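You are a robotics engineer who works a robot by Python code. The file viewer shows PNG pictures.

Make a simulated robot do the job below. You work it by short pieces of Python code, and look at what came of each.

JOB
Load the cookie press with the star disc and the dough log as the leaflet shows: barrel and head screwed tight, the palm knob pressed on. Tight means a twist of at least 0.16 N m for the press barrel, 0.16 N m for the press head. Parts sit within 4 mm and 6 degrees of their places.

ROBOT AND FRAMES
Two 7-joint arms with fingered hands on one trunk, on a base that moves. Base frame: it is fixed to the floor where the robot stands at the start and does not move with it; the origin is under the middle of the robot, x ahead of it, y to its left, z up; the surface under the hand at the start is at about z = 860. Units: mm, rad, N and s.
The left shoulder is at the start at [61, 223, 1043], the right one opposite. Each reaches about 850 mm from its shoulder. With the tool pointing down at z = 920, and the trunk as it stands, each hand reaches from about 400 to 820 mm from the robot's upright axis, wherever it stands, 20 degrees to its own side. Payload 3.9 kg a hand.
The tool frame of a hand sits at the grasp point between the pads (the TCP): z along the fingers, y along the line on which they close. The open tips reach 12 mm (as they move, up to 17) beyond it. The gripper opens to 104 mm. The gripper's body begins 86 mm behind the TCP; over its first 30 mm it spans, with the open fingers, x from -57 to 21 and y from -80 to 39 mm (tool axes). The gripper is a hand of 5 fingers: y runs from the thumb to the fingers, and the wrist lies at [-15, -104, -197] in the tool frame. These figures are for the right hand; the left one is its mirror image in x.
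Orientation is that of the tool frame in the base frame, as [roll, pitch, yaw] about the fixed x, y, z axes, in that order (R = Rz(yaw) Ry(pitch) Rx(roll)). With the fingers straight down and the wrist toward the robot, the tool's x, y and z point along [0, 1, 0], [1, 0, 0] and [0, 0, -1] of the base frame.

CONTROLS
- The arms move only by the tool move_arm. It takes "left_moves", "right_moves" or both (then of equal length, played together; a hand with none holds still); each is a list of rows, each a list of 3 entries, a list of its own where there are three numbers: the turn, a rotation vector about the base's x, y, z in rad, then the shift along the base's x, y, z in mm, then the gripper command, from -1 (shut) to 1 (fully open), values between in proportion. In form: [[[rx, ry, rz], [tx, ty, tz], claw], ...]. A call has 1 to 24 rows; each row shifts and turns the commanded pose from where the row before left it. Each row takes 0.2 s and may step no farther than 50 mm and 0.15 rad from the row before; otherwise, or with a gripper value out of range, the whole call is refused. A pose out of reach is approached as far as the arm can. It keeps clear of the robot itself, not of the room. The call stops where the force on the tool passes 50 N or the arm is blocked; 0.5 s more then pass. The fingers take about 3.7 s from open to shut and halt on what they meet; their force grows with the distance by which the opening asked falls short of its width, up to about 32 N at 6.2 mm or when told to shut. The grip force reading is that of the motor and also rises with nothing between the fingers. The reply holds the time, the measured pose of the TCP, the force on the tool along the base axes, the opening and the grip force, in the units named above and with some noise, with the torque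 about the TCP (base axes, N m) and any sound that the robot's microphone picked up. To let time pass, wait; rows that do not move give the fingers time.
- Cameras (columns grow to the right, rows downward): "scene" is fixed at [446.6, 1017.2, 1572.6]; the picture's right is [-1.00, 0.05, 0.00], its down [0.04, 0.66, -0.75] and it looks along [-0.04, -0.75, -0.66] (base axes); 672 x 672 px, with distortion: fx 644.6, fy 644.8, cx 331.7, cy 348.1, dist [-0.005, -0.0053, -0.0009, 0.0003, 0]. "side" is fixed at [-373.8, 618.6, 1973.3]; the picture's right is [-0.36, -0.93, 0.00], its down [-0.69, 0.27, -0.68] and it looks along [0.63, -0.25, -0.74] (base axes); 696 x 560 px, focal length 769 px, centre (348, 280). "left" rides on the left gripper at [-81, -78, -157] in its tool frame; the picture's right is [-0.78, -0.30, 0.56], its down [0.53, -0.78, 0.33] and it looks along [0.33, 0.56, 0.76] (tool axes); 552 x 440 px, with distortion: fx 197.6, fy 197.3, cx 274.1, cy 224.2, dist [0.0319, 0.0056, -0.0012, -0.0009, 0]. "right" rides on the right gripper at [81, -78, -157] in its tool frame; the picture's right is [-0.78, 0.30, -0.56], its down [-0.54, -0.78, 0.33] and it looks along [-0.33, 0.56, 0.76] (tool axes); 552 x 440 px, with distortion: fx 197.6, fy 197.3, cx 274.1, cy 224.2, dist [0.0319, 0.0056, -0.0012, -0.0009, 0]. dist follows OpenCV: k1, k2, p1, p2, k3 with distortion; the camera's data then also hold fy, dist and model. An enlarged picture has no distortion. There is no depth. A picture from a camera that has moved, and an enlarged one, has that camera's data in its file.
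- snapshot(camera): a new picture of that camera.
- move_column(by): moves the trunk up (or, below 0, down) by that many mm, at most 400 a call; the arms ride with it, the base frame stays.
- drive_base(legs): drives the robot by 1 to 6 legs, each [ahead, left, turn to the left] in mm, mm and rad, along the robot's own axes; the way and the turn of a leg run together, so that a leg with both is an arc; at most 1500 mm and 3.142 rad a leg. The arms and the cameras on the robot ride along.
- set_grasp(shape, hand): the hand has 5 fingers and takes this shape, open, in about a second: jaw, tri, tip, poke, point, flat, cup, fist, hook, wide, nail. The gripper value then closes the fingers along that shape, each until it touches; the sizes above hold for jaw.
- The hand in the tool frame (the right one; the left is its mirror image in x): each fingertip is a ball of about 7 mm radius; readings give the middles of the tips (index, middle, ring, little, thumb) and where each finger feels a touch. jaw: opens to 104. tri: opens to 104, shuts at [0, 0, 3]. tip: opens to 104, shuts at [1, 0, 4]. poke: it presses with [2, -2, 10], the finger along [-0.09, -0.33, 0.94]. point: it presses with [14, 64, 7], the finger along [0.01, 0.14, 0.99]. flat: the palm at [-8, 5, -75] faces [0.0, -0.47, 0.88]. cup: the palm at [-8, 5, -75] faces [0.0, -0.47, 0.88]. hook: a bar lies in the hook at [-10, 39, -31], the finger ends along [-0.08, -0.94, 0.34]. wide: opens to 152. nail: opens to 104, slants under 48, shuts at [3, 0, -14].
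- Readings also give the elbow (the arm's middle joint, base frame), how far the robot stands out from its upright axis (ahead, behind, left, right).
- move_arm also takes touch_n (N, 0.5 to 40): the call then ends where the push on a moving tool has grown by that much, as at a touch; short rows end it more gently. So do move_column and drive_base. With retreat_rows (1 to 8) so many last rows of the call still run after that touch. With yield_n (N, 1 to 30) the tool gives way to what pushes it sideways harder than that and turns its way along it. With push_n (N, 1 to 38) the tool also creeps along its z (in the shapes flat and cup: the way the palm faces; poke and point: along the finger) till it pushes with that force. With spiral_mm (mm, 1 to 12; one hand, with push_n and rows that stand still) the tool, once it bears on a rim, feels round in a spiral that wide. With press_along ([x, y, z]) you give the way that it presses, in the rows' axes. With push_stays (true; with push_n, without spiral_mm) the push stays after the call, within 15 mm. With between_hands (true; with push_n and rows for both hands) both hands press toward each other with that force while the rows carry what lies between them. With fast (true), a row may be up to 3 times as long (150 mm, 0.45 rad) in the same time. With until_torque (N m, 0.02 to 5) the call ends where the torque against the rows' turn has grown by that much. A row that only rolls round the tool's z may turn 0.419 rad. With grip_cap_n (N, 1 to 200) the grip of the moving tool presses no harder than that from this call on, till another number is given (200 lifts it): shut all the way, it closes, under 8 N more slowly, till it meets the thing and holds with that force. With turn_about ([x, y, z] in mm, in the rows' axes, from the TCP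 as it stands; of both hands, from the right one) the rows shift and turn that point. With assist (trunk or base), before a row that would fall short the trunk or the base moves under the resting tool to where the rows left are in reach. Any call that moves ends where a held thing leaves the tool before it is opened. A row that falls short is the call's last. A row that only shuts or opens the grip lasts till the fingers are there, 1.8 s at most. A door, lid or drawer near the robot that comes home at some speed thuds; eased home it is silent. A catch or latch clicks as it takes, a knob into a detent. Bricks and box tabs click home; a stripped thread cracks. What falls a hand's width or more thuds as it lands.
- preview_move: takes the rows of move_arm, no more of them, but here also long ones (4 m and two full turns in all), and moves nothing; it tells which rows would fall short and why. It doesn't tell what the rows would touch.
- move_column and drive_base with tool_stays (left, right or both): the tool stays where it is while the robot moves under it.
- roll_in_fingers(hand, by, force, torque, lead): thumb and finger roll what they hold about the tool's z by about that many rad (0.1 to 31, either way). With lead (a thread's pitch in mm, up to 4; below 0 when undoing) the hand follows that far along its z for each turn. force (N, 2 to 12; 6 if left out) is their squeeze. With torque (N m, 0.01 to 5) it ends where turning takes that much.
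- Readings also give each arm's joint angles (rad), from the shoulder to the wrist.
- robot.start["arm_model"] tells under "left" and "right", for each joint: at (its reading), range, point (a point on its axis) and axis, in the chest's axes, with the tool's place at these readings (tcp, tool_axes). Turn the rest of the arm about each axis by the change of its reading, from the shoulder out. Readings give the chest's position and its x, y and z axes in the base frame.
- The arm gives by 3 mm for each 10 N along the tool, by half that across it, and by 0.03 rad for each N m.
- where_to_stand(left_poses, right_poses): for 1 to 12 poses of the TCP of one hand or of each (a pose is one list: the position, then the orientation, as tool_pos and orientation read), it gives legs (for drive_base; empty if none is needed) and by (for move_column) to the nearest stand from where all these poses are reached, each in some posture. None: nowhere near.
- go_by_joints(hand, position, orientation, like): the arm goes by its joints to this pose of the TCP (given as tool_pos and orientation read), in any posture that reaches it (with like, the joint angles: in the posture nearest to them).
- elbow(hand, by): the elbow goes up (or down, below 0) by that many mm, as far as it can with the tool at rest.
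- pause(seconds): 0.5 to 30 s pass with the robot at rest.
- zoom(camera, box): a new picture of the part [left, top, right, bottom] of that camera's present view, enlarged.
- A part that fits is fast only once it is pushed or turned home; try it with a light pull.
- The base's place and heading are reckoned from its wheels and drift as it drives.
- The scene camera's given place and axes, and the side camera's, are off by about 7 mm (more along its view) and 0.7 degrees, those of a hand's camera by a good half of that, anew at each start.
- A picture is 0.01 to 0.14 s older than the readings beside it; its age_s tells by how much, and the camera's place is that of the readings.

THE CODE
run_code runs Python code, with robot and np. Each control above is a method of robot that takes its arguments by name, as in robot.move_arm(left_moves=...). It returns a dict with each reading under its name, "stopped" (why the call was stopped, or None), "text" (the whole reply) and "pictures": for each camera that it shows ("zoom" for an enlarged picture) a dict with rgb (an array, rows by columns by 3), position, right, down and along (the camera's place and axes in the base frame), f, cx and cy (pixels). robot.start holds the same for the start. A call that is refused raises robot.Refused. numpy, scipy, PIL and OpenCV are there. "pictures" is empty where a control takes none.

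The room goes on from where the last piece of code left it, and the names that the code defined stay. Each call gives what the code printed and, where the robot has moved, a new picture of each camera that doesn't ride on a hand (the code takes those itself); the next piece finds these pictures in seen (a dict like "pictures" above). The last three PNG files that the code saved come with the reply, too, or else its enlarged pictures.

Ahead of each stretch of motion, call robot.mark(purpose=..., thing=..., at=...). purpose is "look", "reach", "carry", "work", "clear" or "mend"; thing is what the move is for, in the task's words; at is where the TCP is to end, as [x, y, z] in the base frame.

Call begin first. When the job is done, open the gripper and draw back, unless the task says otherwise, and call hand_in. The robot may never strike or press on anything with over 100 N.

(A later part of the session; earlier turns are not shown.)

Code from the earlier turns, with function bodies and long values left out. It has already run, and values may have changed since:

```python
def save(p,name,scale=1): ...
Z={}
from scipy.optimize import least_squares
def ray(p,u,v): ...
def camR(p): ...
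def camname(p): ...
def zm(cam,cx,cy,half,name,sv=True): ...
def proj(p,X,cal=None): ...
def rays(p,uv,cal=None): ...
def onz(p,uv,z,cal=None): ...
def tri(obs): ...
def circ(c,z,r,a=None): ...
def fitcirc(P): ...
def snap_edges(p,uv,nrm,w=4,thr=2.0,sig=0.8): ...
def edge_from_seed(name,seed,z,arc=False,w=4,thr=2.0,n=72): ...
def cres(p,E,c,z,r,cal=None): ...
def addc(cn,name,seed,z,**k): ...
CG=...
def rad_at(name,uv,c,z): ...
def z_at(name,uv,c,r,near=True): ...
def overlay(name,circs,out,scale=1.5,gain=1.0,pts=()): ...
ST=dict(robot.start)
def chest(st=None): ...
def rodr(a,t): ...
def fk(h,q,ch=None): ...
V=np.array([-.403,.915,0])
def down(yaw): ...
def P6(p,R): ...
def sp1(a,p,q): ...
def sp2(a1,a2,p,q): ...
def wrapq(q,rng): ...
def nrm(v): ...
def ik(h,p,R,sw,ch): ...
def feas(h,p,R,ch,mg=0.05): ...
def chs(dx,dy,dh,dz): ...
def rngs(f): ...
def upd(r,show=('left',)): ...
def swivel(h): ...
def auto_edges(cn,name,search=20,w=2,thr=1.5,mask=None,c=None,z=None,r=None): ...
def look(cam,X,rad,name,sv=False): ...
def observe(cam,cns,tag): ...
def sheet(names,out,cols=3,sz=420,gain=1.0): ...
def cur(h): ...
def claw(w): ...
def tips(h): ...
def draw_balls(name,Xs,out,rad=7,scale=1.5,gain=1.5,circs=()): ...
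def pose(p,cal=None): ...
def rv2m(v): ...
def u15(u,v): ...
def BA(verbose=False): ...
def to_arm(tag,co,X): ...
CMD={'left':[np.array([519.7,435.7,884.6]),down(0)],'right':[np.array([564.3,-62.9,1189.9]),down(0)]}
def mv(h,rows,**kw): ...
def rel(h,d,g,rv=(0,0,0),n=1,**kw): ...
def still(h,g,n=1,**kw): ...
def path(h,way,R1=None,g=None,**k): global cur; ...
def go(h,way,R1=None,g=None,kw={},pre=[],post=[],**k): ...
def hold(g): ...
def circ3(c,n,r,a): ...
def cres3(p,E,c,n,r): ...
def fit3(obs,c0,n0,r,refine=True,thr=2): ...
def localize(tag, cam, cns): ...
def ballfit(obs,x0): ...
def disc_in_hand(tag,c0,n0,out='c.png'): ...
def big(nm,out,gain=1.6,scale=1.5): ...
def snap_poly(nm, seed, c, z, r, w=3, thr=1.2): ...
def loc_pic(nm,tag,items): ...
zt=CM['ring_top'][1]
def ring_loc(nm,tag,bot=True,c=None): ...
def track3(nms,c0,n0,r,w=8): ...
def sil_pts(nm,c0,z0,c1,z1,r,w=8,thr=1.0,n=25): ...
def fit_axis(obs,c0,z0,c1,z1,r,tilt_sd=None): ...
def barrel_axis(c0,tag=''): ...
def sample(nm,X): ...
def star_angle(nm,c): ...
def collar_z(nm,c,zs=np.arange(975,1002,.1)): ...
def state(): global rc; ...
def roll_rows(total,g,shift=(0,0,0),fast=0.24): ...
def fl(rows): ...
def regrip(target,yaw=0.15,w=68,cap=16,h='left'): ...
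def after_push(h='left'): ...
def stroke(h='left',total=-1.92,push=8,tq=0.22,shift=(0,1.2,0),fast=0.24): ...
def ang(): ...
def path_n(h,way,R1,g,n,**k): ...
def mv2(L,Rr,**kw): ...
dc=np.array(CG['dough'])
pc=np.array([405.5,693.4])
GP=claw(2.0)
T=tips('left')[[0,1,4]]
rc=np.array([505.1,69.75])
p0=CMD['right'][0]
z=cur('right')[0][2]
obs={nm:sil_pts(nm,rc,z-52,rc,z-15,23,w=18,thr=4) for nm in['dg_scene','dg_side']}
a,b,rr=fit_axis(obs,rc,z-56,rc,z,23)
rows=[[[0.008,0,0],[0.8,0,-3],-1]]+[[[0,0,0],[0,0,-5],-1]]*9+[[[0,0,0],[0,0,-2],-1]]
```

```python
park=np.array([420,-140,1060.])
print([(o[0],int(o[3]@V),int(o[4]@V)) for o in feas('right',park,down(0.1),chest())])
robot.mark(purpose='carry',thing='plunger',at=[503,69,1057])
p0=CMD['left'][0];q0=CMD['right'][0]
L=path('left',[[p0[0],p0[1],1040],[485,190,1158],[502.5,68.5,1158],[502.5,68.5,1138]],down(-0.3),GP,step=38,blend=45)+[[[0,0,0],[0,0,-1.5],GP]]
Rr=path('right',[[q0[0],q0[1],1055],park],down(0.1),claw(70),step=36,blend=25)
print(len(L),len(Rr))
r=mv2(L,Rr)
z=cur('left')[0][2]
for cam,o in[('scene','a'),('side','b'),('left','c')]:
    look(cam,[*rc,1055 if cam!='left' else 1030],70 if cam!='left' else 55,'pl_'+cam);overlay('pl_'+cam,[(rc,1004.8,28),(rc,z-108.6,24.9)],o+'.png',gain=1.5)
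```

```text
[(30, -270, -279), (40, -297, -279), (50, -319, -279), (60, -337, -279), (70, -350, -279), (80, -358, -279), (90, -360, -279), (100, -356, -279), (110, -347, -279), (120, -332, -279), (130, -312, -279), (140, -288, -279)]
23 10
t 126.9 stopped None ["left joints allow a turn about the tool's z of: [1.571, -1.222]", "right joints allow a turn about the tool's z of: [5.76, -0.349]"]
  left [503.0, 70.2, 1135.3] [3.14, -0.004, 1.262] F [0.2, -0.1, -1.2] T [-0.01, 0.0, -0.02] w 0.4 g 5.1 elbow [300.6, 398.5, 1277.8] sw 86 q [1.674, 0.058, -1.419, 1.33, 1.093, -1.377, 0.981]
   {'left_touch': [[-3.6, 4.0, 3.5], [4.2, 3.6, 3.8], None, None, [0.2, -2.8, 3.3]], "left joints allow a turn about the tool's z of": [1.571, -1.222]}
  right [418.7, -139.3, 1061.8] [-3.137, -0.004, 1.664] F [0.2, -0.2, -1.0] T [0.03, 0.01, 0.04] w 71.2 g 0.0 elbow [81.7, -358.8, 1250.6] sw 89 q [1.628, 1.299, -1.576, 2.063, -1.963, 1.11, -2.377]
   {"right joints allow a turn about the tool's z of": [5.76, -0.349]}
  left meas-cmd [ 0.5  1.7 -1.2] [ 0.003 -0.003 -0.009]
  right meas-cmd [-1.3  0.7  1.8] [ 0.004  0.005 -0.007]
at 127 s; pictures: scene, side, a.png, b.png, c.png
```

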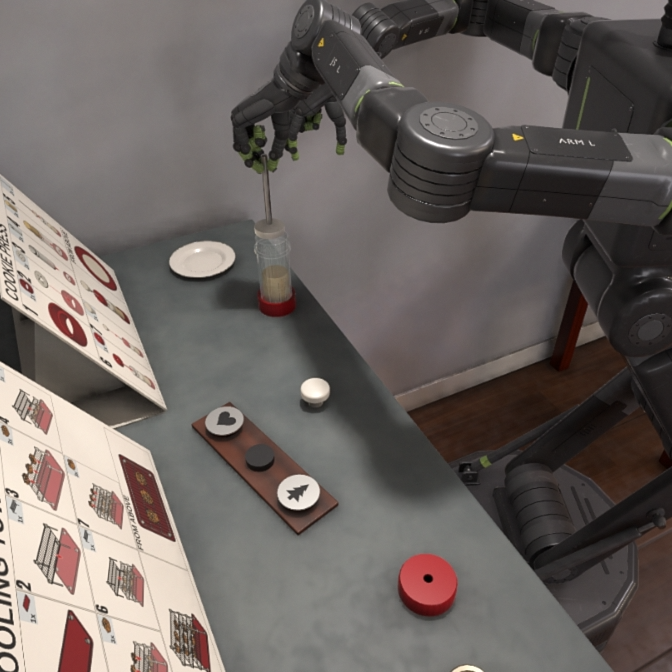

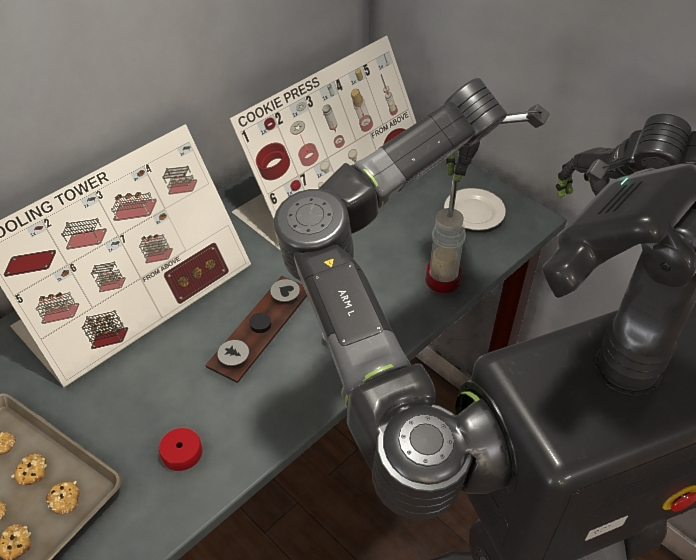

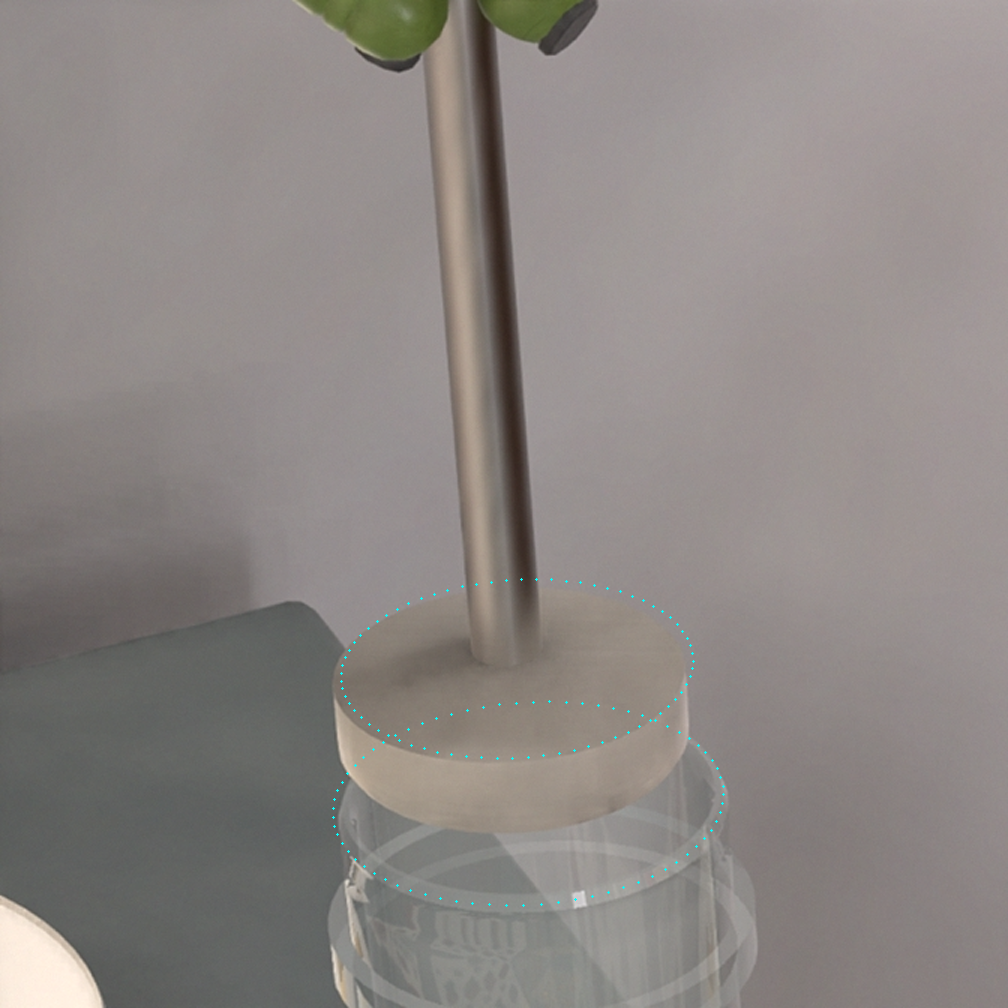

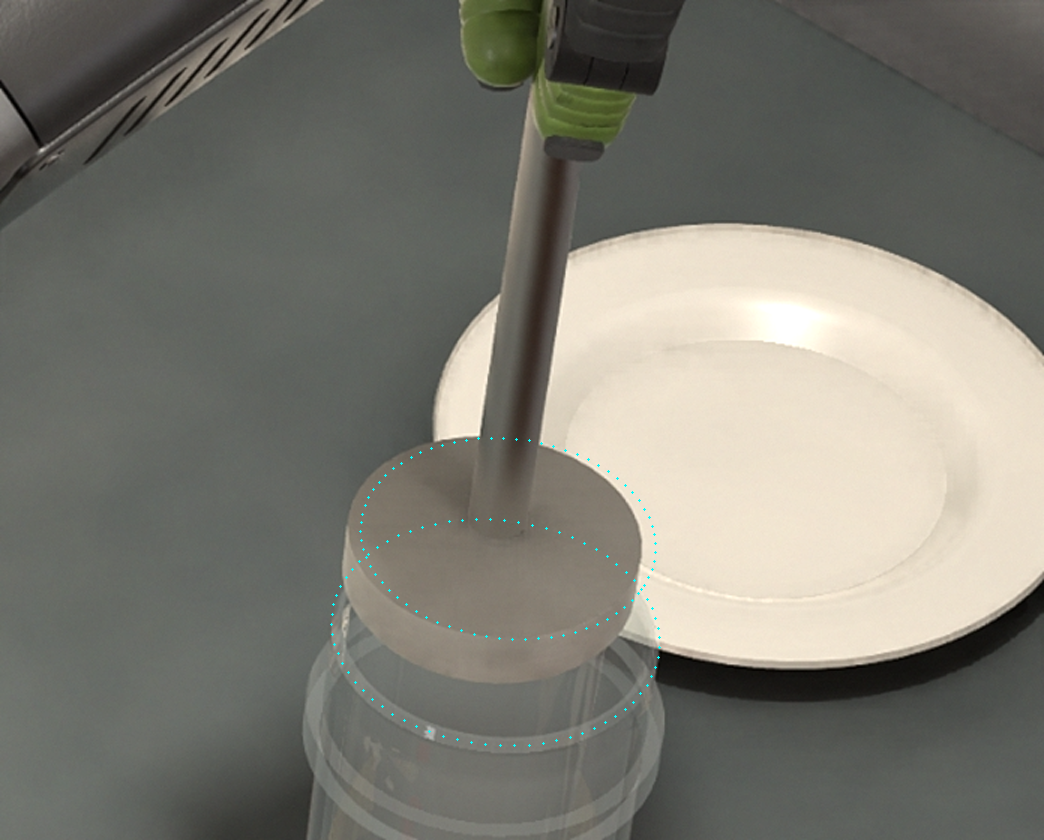

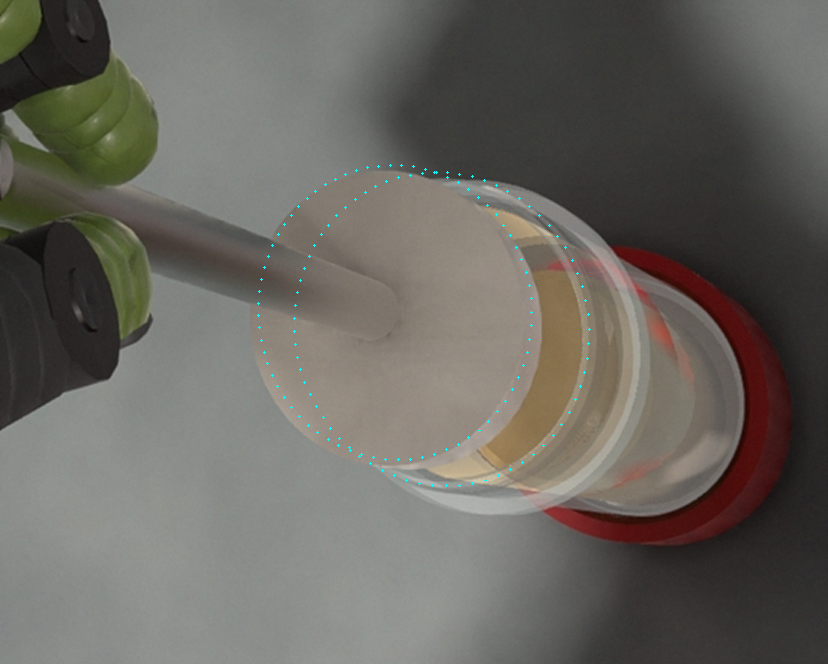

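```python
def fit_h(obs,c,z,r,free_r=False):
    f=lambda x:np.concatenate([cres(Z[nm],E,x[:2],x[2],x[3] if free_r else r) for nm,E in obs.items()])
    s=least_squares(f,[*c,z]+([r] if free_r else []),loss='cauchy',f_scale=.5);return s.x,np.median(np.abs(s.fun))
c0=rc+[1,2]
obs={nm:sil_pts(nm,c0,z-100,c0,z-(18 if nm=='pl_scene' else 32),5,w=8,thr=2) for nm in['pl_scene','pl_side']}
a,b,rr=fit_axis(obs,c0,z-120,c0,z,5);print('rod',a,b,rr)
o={'pl_scene':snap_poly('pl_scene',[(375,618),(340,660),(336,700),(400,745),(510,758),(620,735),(680,690)],c0,z-108.6,24.9),
   'pl_side':snap_poly('pl_side',[(480,436),(380,470),(346,535),(400,610),(510,640),(610,605),(642,545),(600,470),(545,443)],c0,z-108.6,24.9)}
print('piston',fit_h(o,c0,z-108.6,24.9))
o={'pl_scene':snap_poly('pl_scene',[(340,800),(345,840),(410,895),(520,912),(640,890),(715,835),(727,790)],rc,1004.8,28,w=2,thr=.7),
   'pl_side':snap_poly('pl_side',[(335,610),(340,670),(410,735),(505,752),(600,730),(650,685),(658,640)],rc,1004.8,28,w=2,thr=.7)}
print('mouth',fit_h(o,rc,1004.8,28,True))
state()
```

```text
pl_scene 50 0.03
pl_side 49 0.06
rod [506.315  71.878] [505.643  70.651] 4.970223294404127
piston (array([ 506.006,   71.849, 1027.19 ]), np.float64(0.28955578757929723))
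mouth (array([ 504.473,   70.082, 1003.774,   27.981]), np.float64(0.19927016659229774))
b_sc 49 0.09
b_sd 50 0.04
foot [504.43   70.255] top [504.634  70.131] r 27.945340227439075
ring b_sc 33 [504.441  70.302] 34.07070574899664
ring b_sd 33 [504.439  70.258] 33.90671469123173
star [(np.float64(-28.4), np.float64(2.0)), (np.float64(24.8), np.float64(1.6))] collar top [np.float64(987.0), np.float64(986.9)]
at 127 s; pictures: 269_zoom.png, 270_zoom.png
```

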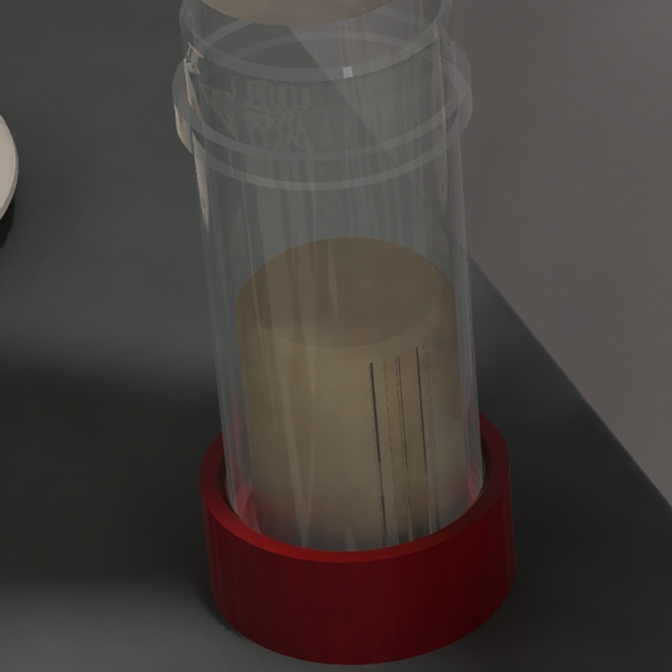

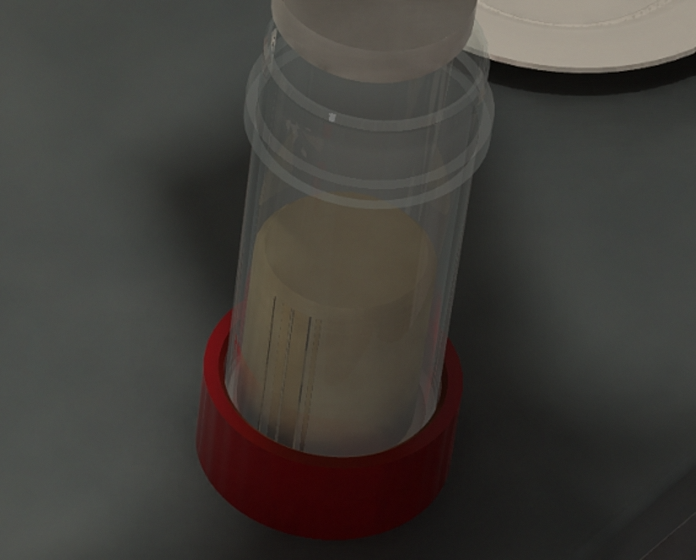

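```python
rc=np.array([504.5,70.2])
r=mv('left',[[[-0.009,0.005,0],[-0.6,-0.1,-3],GP],[[0,0,0],[0,0,-3],GP],[[0,0,0],[0,0,-1.5],GP]])
def rod_axis(c0,za,zb_,zs=None,w=8):
    for cam in('scene','side'):look(cam,[*c0,(za+zb_)/2-15],65,'pl_'+cam)
    obs={nm:sil_pts(nm,c0,za,c0,zb_ if nm=='pl_scene' or zs is None else zs,5,w=w,thr=2) for nm in['pl_scene','pl_side']}
    a,b,rr=fit_axis(obs,c0,za,c0,zb_,5);print('rod at',round(za),a-rc,'at',round(zb_),b-rc,rr);return a,b
z=cur('left')[0][2];a,b=rod_axis(rc,z-102,z-18,z-32)
```

```text
t 127.9 stopped None ["left joints allow a turn about the tool's z of: [1.571, -1.222]"]
  left [501.0, 69.5, 1128.2] [3.141, 0.004, 1.261] F [-0.2, 0.0, -0.1] T [-0.01, -0.03, -0.02] w 0.4 g 5.2 elbow [302.7, 401.4, 1274.2] sw 86 q [1.658, 0.063, -1.424, 1.34, 1.08, -1.367, 0.991]
   {'left_touch': [[-4.2, 4.2, 3.0], [4.7, 3.8, 4.1], None, None, [0.2, -2.9, 2.5]], "left joints allow a turn about the tool's z of": [1.571, -1.222]}
  meas-cmd [-0.9  1.1 -0.8] [ 0.005 -0.004 -0.01 ]
pl_scene 50 0.03
pl_side 49 0.03
rod at 1026 [ 0.52 -0.28] at 1110 [ 0.483 -0.579] 4.975821027221928
at 128 s; pictures: scene, side, 272_zoom.png, 273_zoom.png
```

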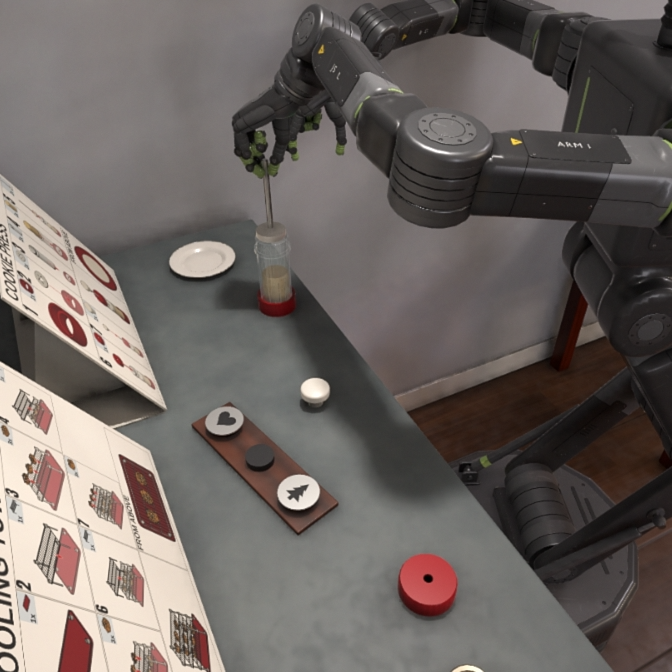

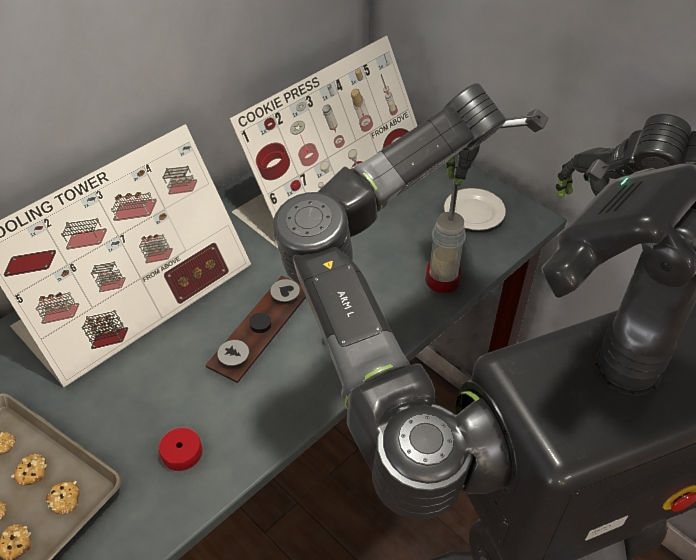

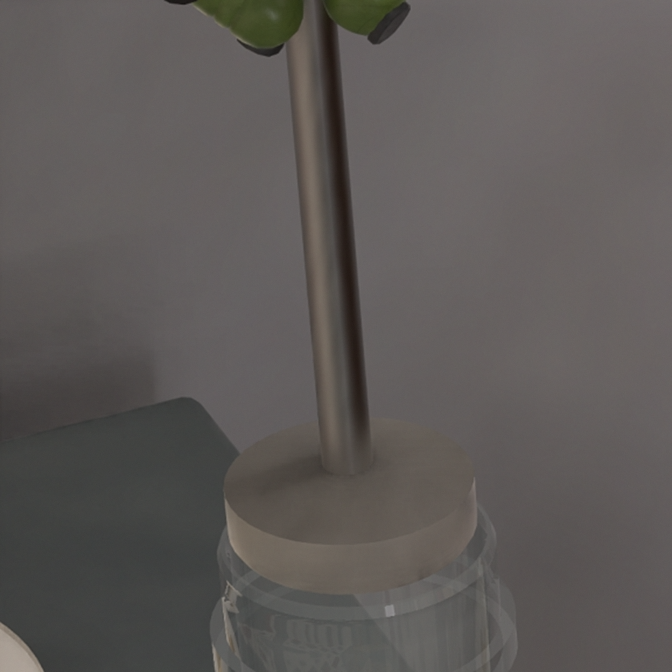

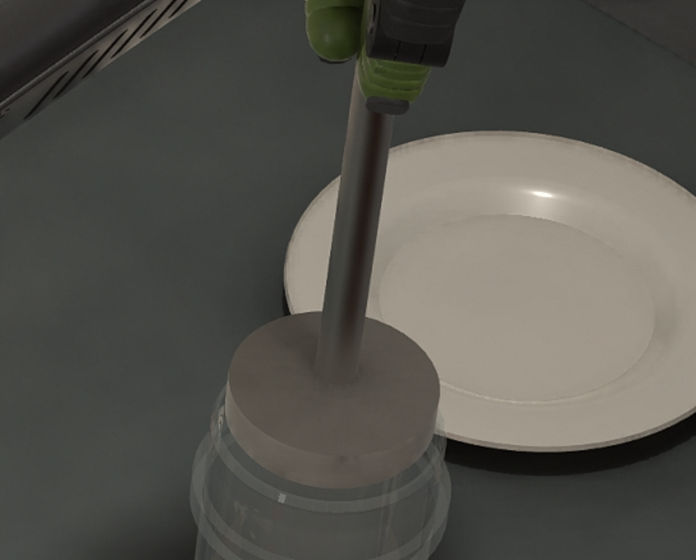

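```python
rows=[[[0,0,0],[-0.1,0.15,-2.5],GP]]*4+[[[0,0,0],[0,0,-5],GP]]*11+[[[0,0,0],[0,0,-2],GP]]*6
r=mv('left',rows,touch_n=2.5)
z=cur('left')[0][2];print('piston bottom',z-120.1)
look('scene',[*rc,965],110,'b_sc');overlay('b_sc',[(rc,948,24.9),(rc,zt,34)],'a.png',gain=1.7)
```

```text
t 132.6 stopped stopped in row 21 (left hand): the force on the tool changed by as much as was asked; the commanded pose now lies on the row's line, as far along as the tool got ["left joints allow a turn about the tool's z of: [1.571, -1.222]", "stopped in row 21 (left hand): the force on the tool changed by as much as was asked; the commanded pose now lies on the row's line, as far along as the tool got"]
  left [501.5, 68.6, 1055.7] [3.141, 0.004, 1.261] F [-1.1, 0.2, 1.1] T [0.01, -0.02, 0.0] w 0.5 g 5.1 elbow [304.6, 405.4, 1235.7] sw 86 q [1.545, 0.075, -1.501, 1.374, 0.974, -1.278, 1.056]
   {'left_touch': [[-4.5, 3.5, 3.7], [4.2, 4.1, 4.2], None, None, [0.5, -3.6, 3.5]], "left joints allow a turn about the tool's z of": [1.571, -1.222]}
  meas-cmd [ 0.  -0.4  3.7] [ 0.005 -0.004 -0.01 ]
piston bottom 935.6
at 133 s; pictures: scene, side, a.png
```

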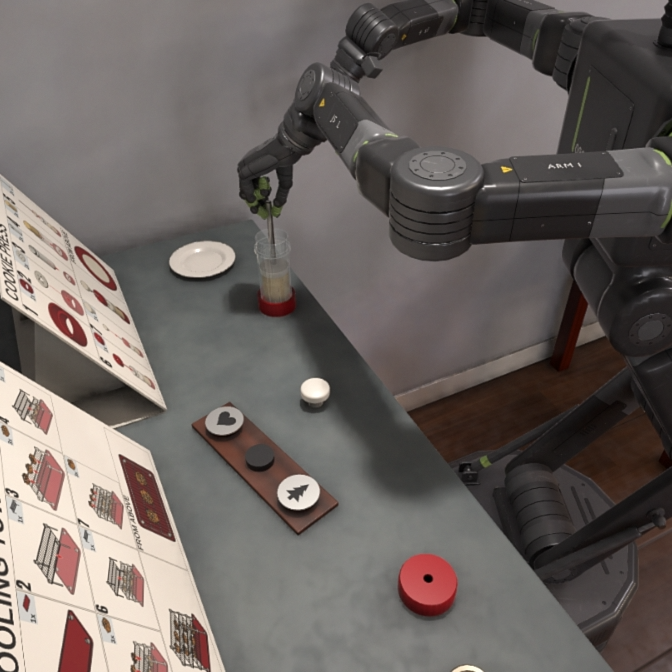

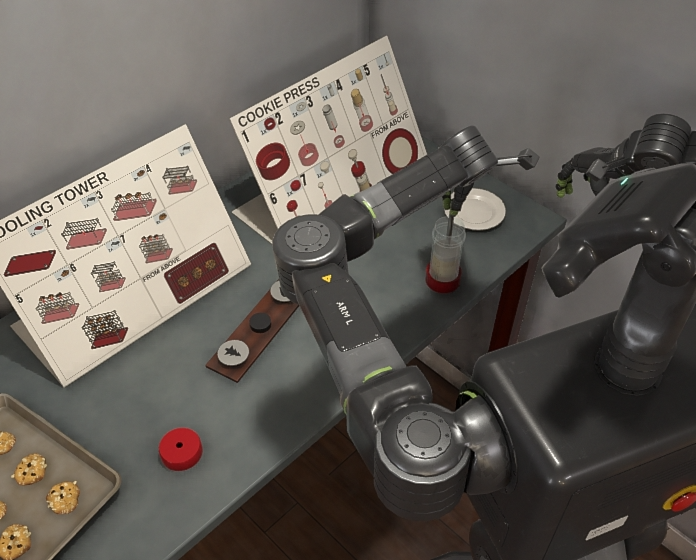

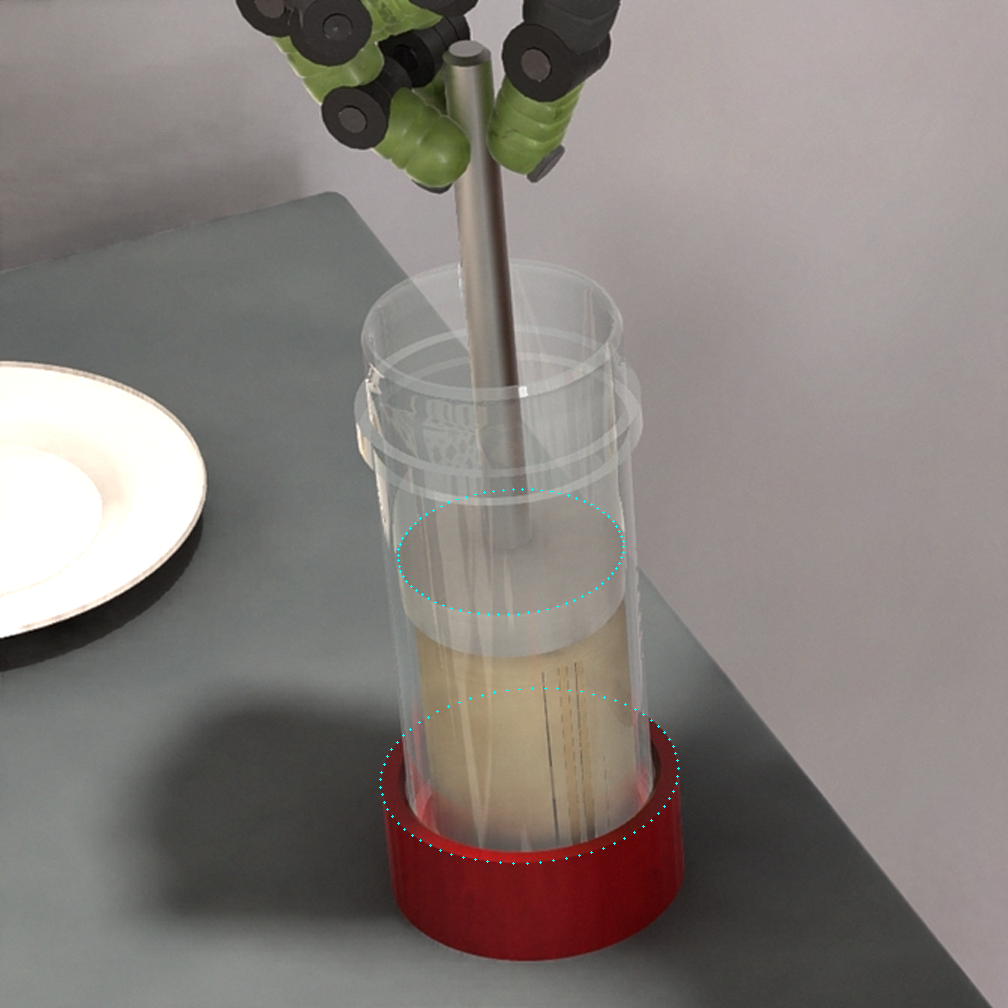

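```python
hc=np.array(CG['head']);Rh=down(0.55)
robot.mark(purpose='clear',thing='plunger',at=[502,69,1105])
CMD['left'][0][:2]=[501.5,69.0]
r=mv('left',[hold(claw(26))])
pg=np.array([*hc,878.8])-Rh@[0.0,0.6,0]
robot.mark(purpose='reach',thing='press head',at=pg.tolist())
p0=CMD['left'][0]
r=go('left',[[p0[0],p0[1],1115],[440,270,1105],[pg[0],pg[1],975],pg+[0,0,22]],Rh,claw(88),step=47,blend=30,rspan=(0.1,0.9))
T=tips('left')[[0,1,4]]
look('scene',[*hc,885],55,'h_sc');draw_balls('h_sc',T,'a.png',gain=1.5,circs=[(hc,882.5,32),(hc,882.5,5.68)])
look('left',[*hc,885],55,'h_L');draw_balls('h_L',T,'b.png',gain=1.5,circs=[(hc,882.5,32),(hc,882.5,5.68)])
for rr in(32.0,5.68):
    E,c,r2,sh=auto_edges('head_top','h_L',search=15,c=hc,z=882.5,r=rr);print(len(E),c,r2)
print(Z['h_L']['position']-cur('left')[1]@[-81,-78,-157])
state();a,b=rod_axis(rc,1025,1066)
```

```text
t 134.3 stopped None ["left joints allow a turn about the tool's z of: [1.571, -1.222]"]
  left [501.1, 70.3, 1055.6] [3.141, 0.004, 1.261] F [0.1, 0.3, 0.0] T [0.0, -0.01, -0.02] w 23.9 g 0.0 elbow [306.4, 403.2, 1234.2] sw 86 q [1.545, 0.079, -1.501, 1.377, 0.974, -1.278, 1.056]
   {'left_mean force': [-0.33, 0.02, 0.27], "left joints allow a turn about the tool's z of": [1.571, -1.222]}
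  meas-cmd [-0.4  1.3 -0.1] [0. 0. 0.]
t 139.3 stopped None ["left joints allow a turn about the tool's z of: [0.524, -1.92]"]
  left [319.5, 634.9, 900.7] [-3.142, 0.007, 2.121] F [-0.4, -0.4, -0.1] T [-0.02, -0.04, 0.0] w 88.3 g 0.1 elbow [-10.6, 725.0, 1238.3] sw 109 q [1.098, 1.588, -1.637, 2.105, 0.541, -0.941, 1.539]
   {"left joints allow a turn about the tool's z of": [0.524, -1.92]}
  meas-cmd [ 0.117  0.562 -0.1  ] [-0.006 -0.004  0.   ]
67 [320.978 635.691] 31.925179737595528
72 [320.965 635.751] 5.644114021567236
[320.367 636.324 899.969]
b_sc 49 0.22
b_sd 47 0.07
foot [504.747  69.951] top [504.179  70.609] r 27.78655340929558
ring b_sc 33 [504.446  70.299] 34.03608349624652
ring b_sd 32 [504.521  70.224] 33.96894290289551
star [(np.float64(-30.7), np.float64(2.3)), (np.float64(-26.5), np.float64(0.5))] collar top [np.float64(986.8), np.float64(993.8)]
pl_scene 50 0.03
pl_side 50 0.02
rod at 1025 [ 0.274 -0.538] at 1066 [ 0.228 -0.514] 4.961585568158036
at 139 s; pictures: scene, side, a.png, b.png
```

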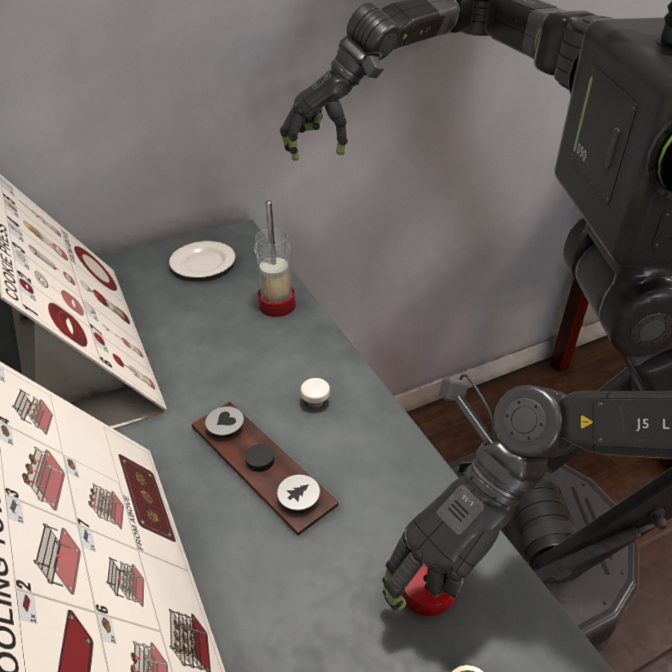

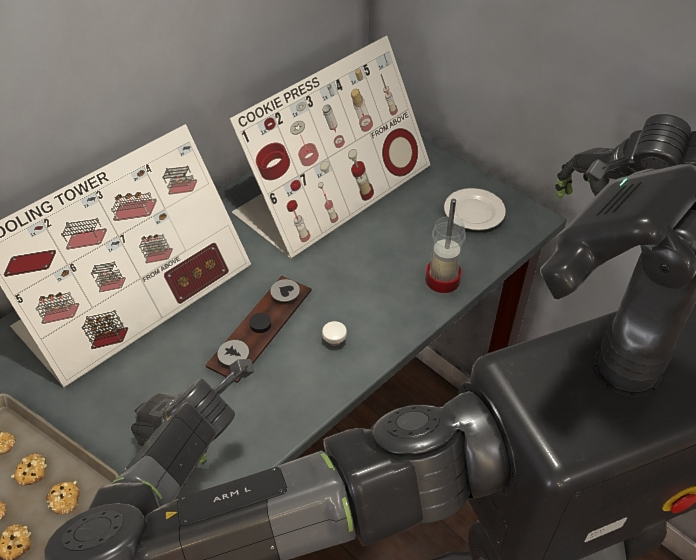

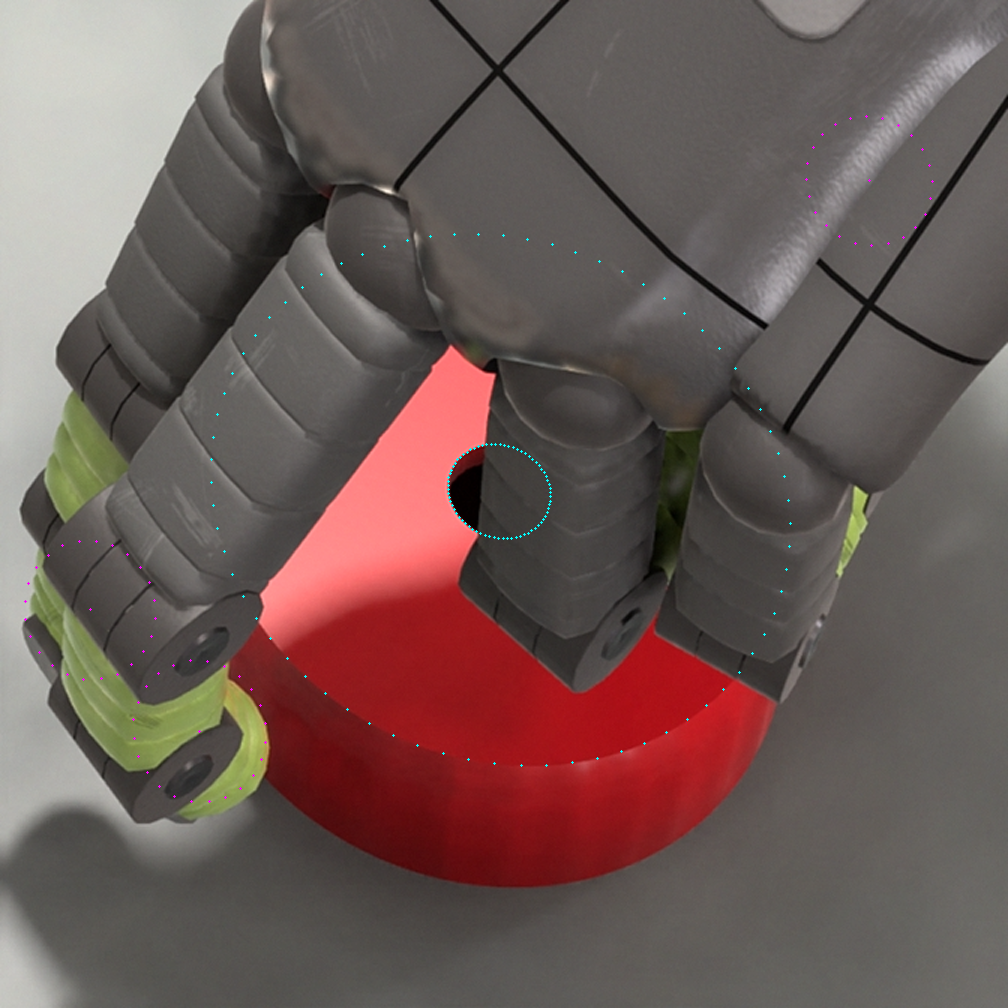

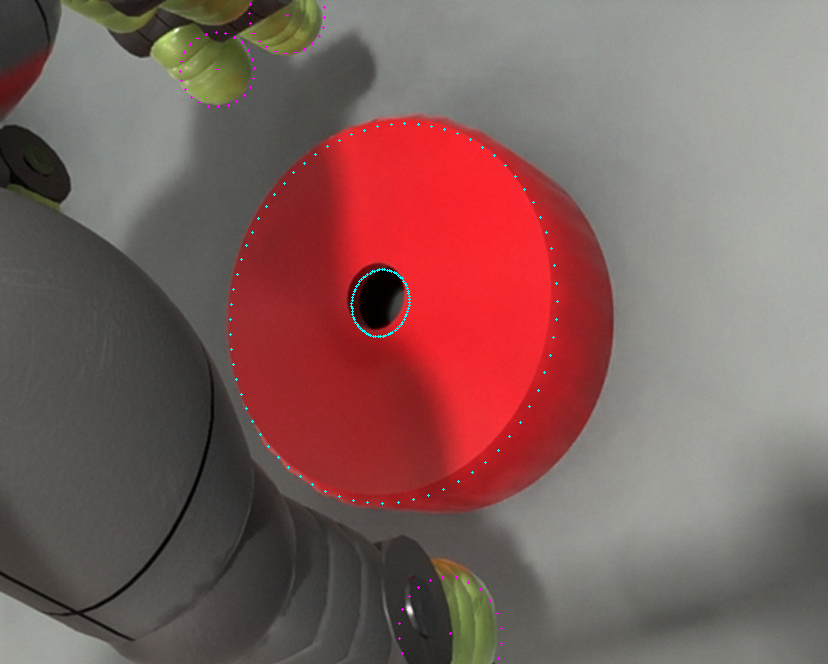

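```python
rod=b.copy()
o={}
for nm in['pl_scene','pl_side']:
    E,c,r2,sh=auto_edges('rodtop',nm,search=5,c=rod,z=1071,r=3.52,thr=.8);o[nm]=E
print('rod top',fit_h(o,rod,1071,3.52))
rows=[[[0,0,0],[0.1,-0.2,-7],claw(84)],[[0,0,0],[0,-0.2,-8],claw(80)],[[0,0,0],[0,0,-4.5],claw(78)],[[0,0,0],[0,0,-1.5],claw(76)],hold(claw(74)),hold(-1),hold(-1)]
r=mv('left',rows,grip_cap_n=10)
assert all(ST['left_touch'][i] is not None for i in(0,1,4)) and ST['left_finger_force']>7 and 'left_touch' in r
zg=cur('left')[0][2];print('head bottom under TCP',zg-859.6)
robot.mark(purpose='carry',thing='press head',at=[502,68,1012])
p0=CMD['left'][0];zh=1071+8+(zg-859.6)
r=go('left',[[p0[0],p0[1],935],[465,180,zh+25],[502,68.3,zh+25],[502,68.3,zh+2]],Rh,-1,step=44,blend=40,post=[[[0,0,0],[0,0,-1.5],-1]])
z=cur('left')[0][2];ztop=z+882.5-zg
for cam,o in[('scene','a'),('side','b'),('left','c')]:
    look(cam,[*rod,1080 if cam!='left' else 1095],55 if cam!='left' else 50,'h_'+cam);overlay('h_'+cam,[(rod,ztop,32),(rod,ztop,5.68),(rod,ztop-23,34)],o+'.png',gain=1.5)
```

```text
rod top (array([ 504.583,   69.776, 1070.208]), np.float64(0.18841007283624428))
t 142.7 stopped None ["left joints allow a turn about the tool's z of: [0.524, -1.92]"]
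  left [319.6, 633.7, 878.9] [-3.142, 0.007, 2.121] F [1.0, 0.2, -0.4] T [-0.01, -0.02, 0.02] w 62.0 g 10.0 elbow [-2.2, 727.6, 1233.0] sw 111 q [1.059, 1.55, -1.662, 2.072, 0.475, -0.918, 1.602]
   {'left_mean force': [0.2, 0.16, 0.01], 'left_touch': [[-6.5, 33.0, 3.0], [7.1, 33.1, 3.1], None, None, [0.1, -34.3, 3.1]], "left joints allow a turn about the tool's z of": [0.524, -1.92]}
  meas-cmd [ 0.117 -0.238 -0.9  ] [-0.006 -0.004  0.   ]
head bottom under TCP 19.299999999999955
t 147.7 stopped None ["left joints allow a turn about the tool's z of: [2.443, -0.349]"]
  left [502.4, 66.2, 1097.4] [-3.142, 0.007, 2.121] F [-0.1, -0.2, -1.1] T [0.01, -0.04, -0.01] w 61.4 g 9.7 elbow [288.4, 310.5, 1295.7] sw 100 q [1.744, -0.215, -1.649, 1.037, 1.136, -1.688, 1.765]
   {'left_touch': [[-6.9, 32.7, 3.8], [7.5, 32.5, 3.2], None, None, [0.1, -34.1, 3.2]], "left joints allow a turn about the tool's z of": [2.443, -0.349]}
  meas-cmd [ 0.4 -2.1 -1.4] [-0.006 -0.004  0.   ]
at 148 s; pictures: scene, side, a.png, b.png, c.png
```

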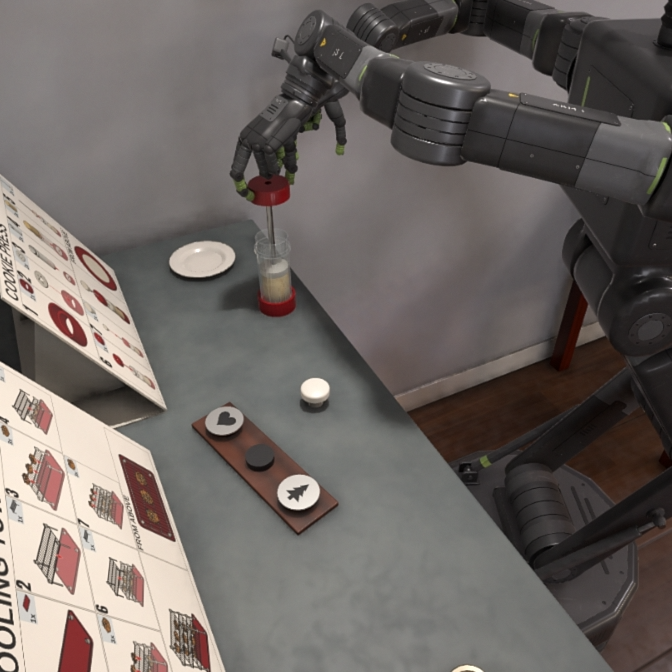

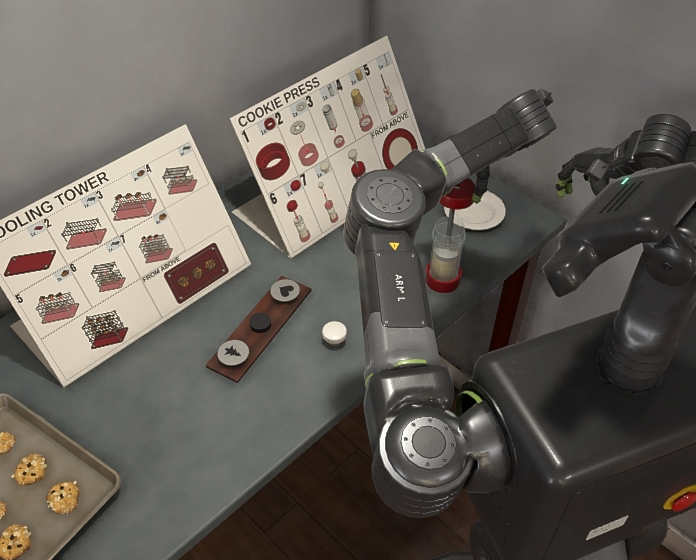

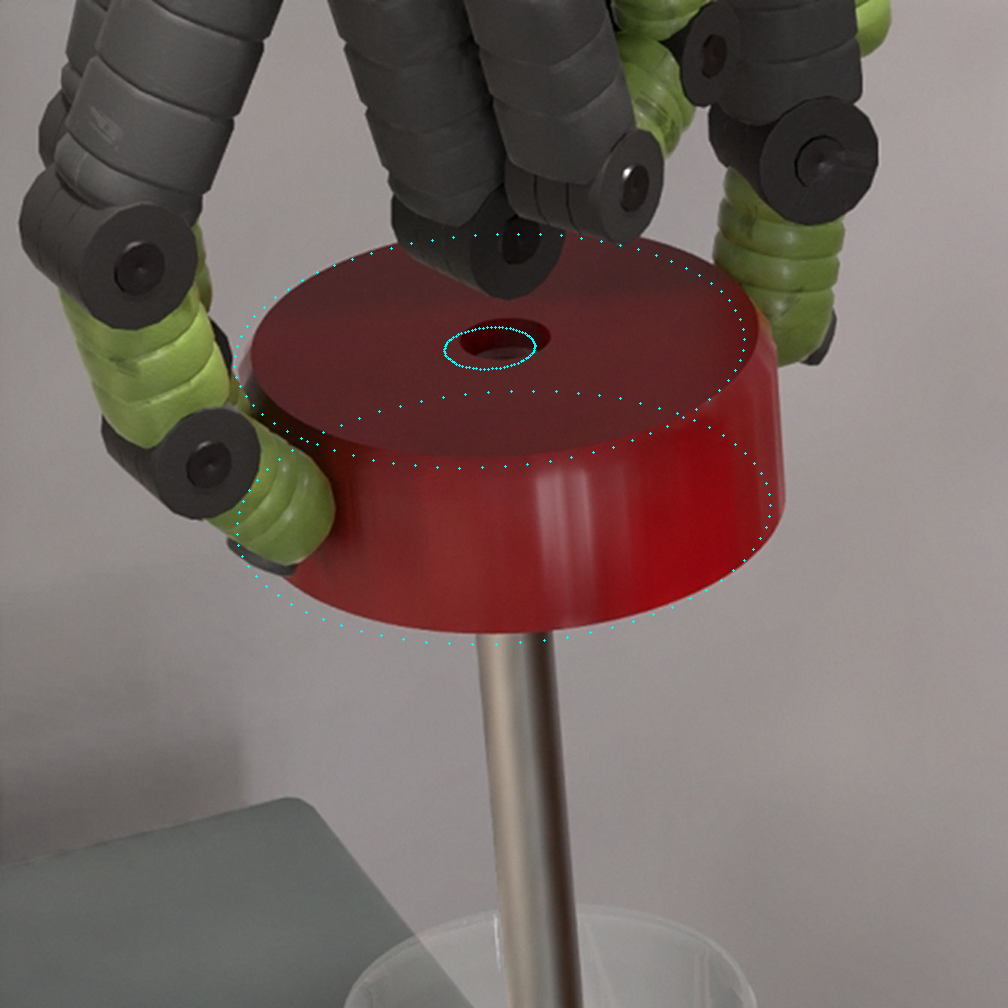

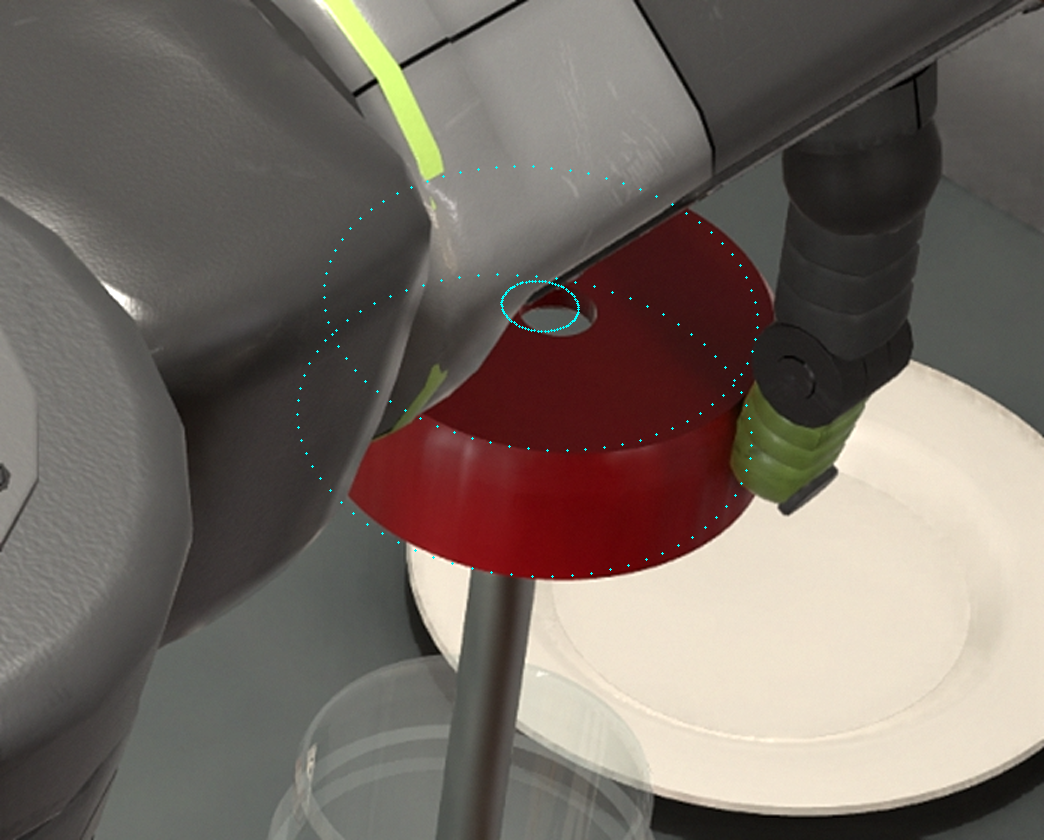

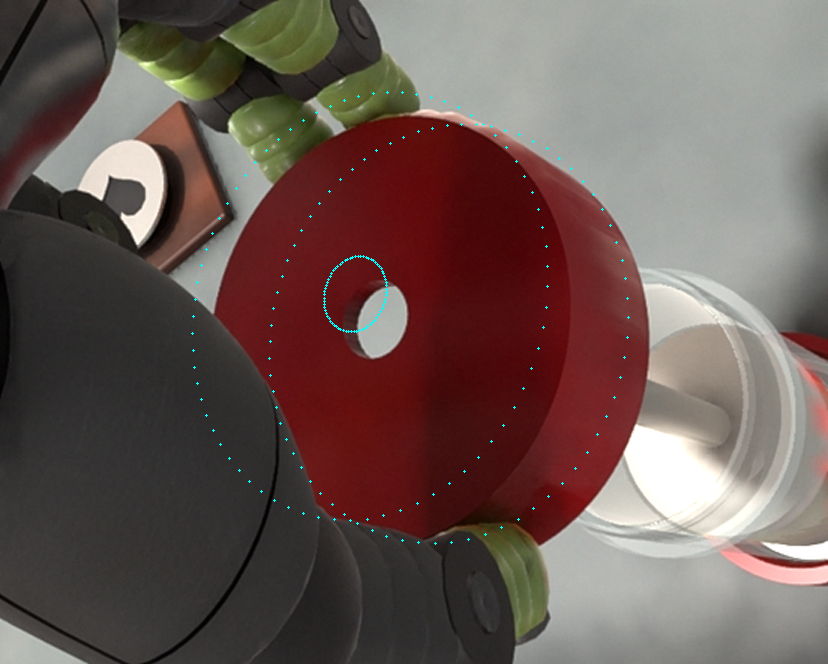

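```python
rod=np.array([504.65,69.72])
def head_pose(c0,ztop,fresh=True):
    obs=[]
    for cam in('scene','side'):
        nm='h_'+cam
        if fresh:look(cam,[*c0,ztop-15],52,nm)
        q0=proj(Z[nm],[*c0,ztop-23])[0]
        E,c,r2,sh=auto_edges('head_top',nm,search=14,c=c0,z=ztop-22.9,r=33.9,thr=1,mask=lambda uv:uv[:,1]>q0[1]+8);print(nm,'rim',len(E),c-rod,round(r2,2));obs.append((nm,E,-22.9,33.9))
        try:
            E,c,r2,sh=auto_edges('head_top',nm,search=5,c=least_squares(lambda x:cres(Z[nm],E,x,ztop-22.9,33.9),c).x,z=ztop,r=5.68,thr=.7);print(nm,'hole',len(E),c-rod,round(r2,2))
            if len(E)>35 and abs(r2-5.68)<.25:obs.append((nm,E,0,5.68))
        except Exception as ex:print('no hole',nm)
    s=least_squares(lambda x:np.concatenate([cres(Z[nm],E,x[:2],x[2]+dz,r) for nm,E,dz,r in obs]),[*c0,ztop],loss='soft_l1',f_scale=.5)
    print('head',s.x,'off rod',s.x[:2]-rod,np.median(np.abs(s.fun)).round(2));return s.x
x=head_pose(rod+[-1.8,-2],ztop,False)
d=rod-x[:2];assert np.linalg.norm(d)<4
r=mv('left',[[[0.003,0.002,0],[d[0],d[1]*0.8,-6],-1],[[0,0,0],[0,0,-8],-1],[[0,0,0],[0,0,-6],-1],[[0,0,0],[0,0,-2],-1]])
x=head_pose(rod,x[2]-22);big('h_scene','a.png')
```

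```text
h_scene rim 30 [-1.625 -2.659] 34.29
h_scene hole 70 [-1.83  -2.434] 5.69
h_side rim 26 [-1.818 -1.912] 33.96
h_side hole 50 [-1.858 -1.944] 5.77
head [ 502.729   67.758 1101.156] off rod [-1.921 -1.962] 0.39
t 148.8 stopped None ["left joints allow a turn about the tool's z of: [2.443, -0.349]"]
  left [503.0, 69.1, 1077.3] [-3.141, 0.006, 2.12] F [0.0, -0.4, -0.7] T [-0.02, 0.03, 0.0] w 61.4 g 9.7 elbow [290.5, 311.9, 1286.8] sw 100 q [1.707, -0.208, -1.665, 1.052, 1.11, -1.669, 1.784]
   {'left_touch': [[-7.3, 33.7, 5.0], [7.2, 32.9, 3.8], None, None, [-0.7, -33.5, 3.2]], "left joints allow a turn about the tool's z of": [2.443, -0.349]}
  meas-cmd [-0.921 -0.769  0.5  ] [-0.008 -0.005 -0.001]
h_scene rim 29 [-0.619 -1.961] 34.39
h_scene hole 70 [-0.818 -1.705] 5.7
h_side rim 28 [ 0.121 -0.103] 34.14
h_side hole 60 [-0.065 -0.013] 5.76
head [ 503.617   70.262 1080.243] off rod [-1.033  0.542] 0.39
at 149 s; pictures: scene, side, a.png
```

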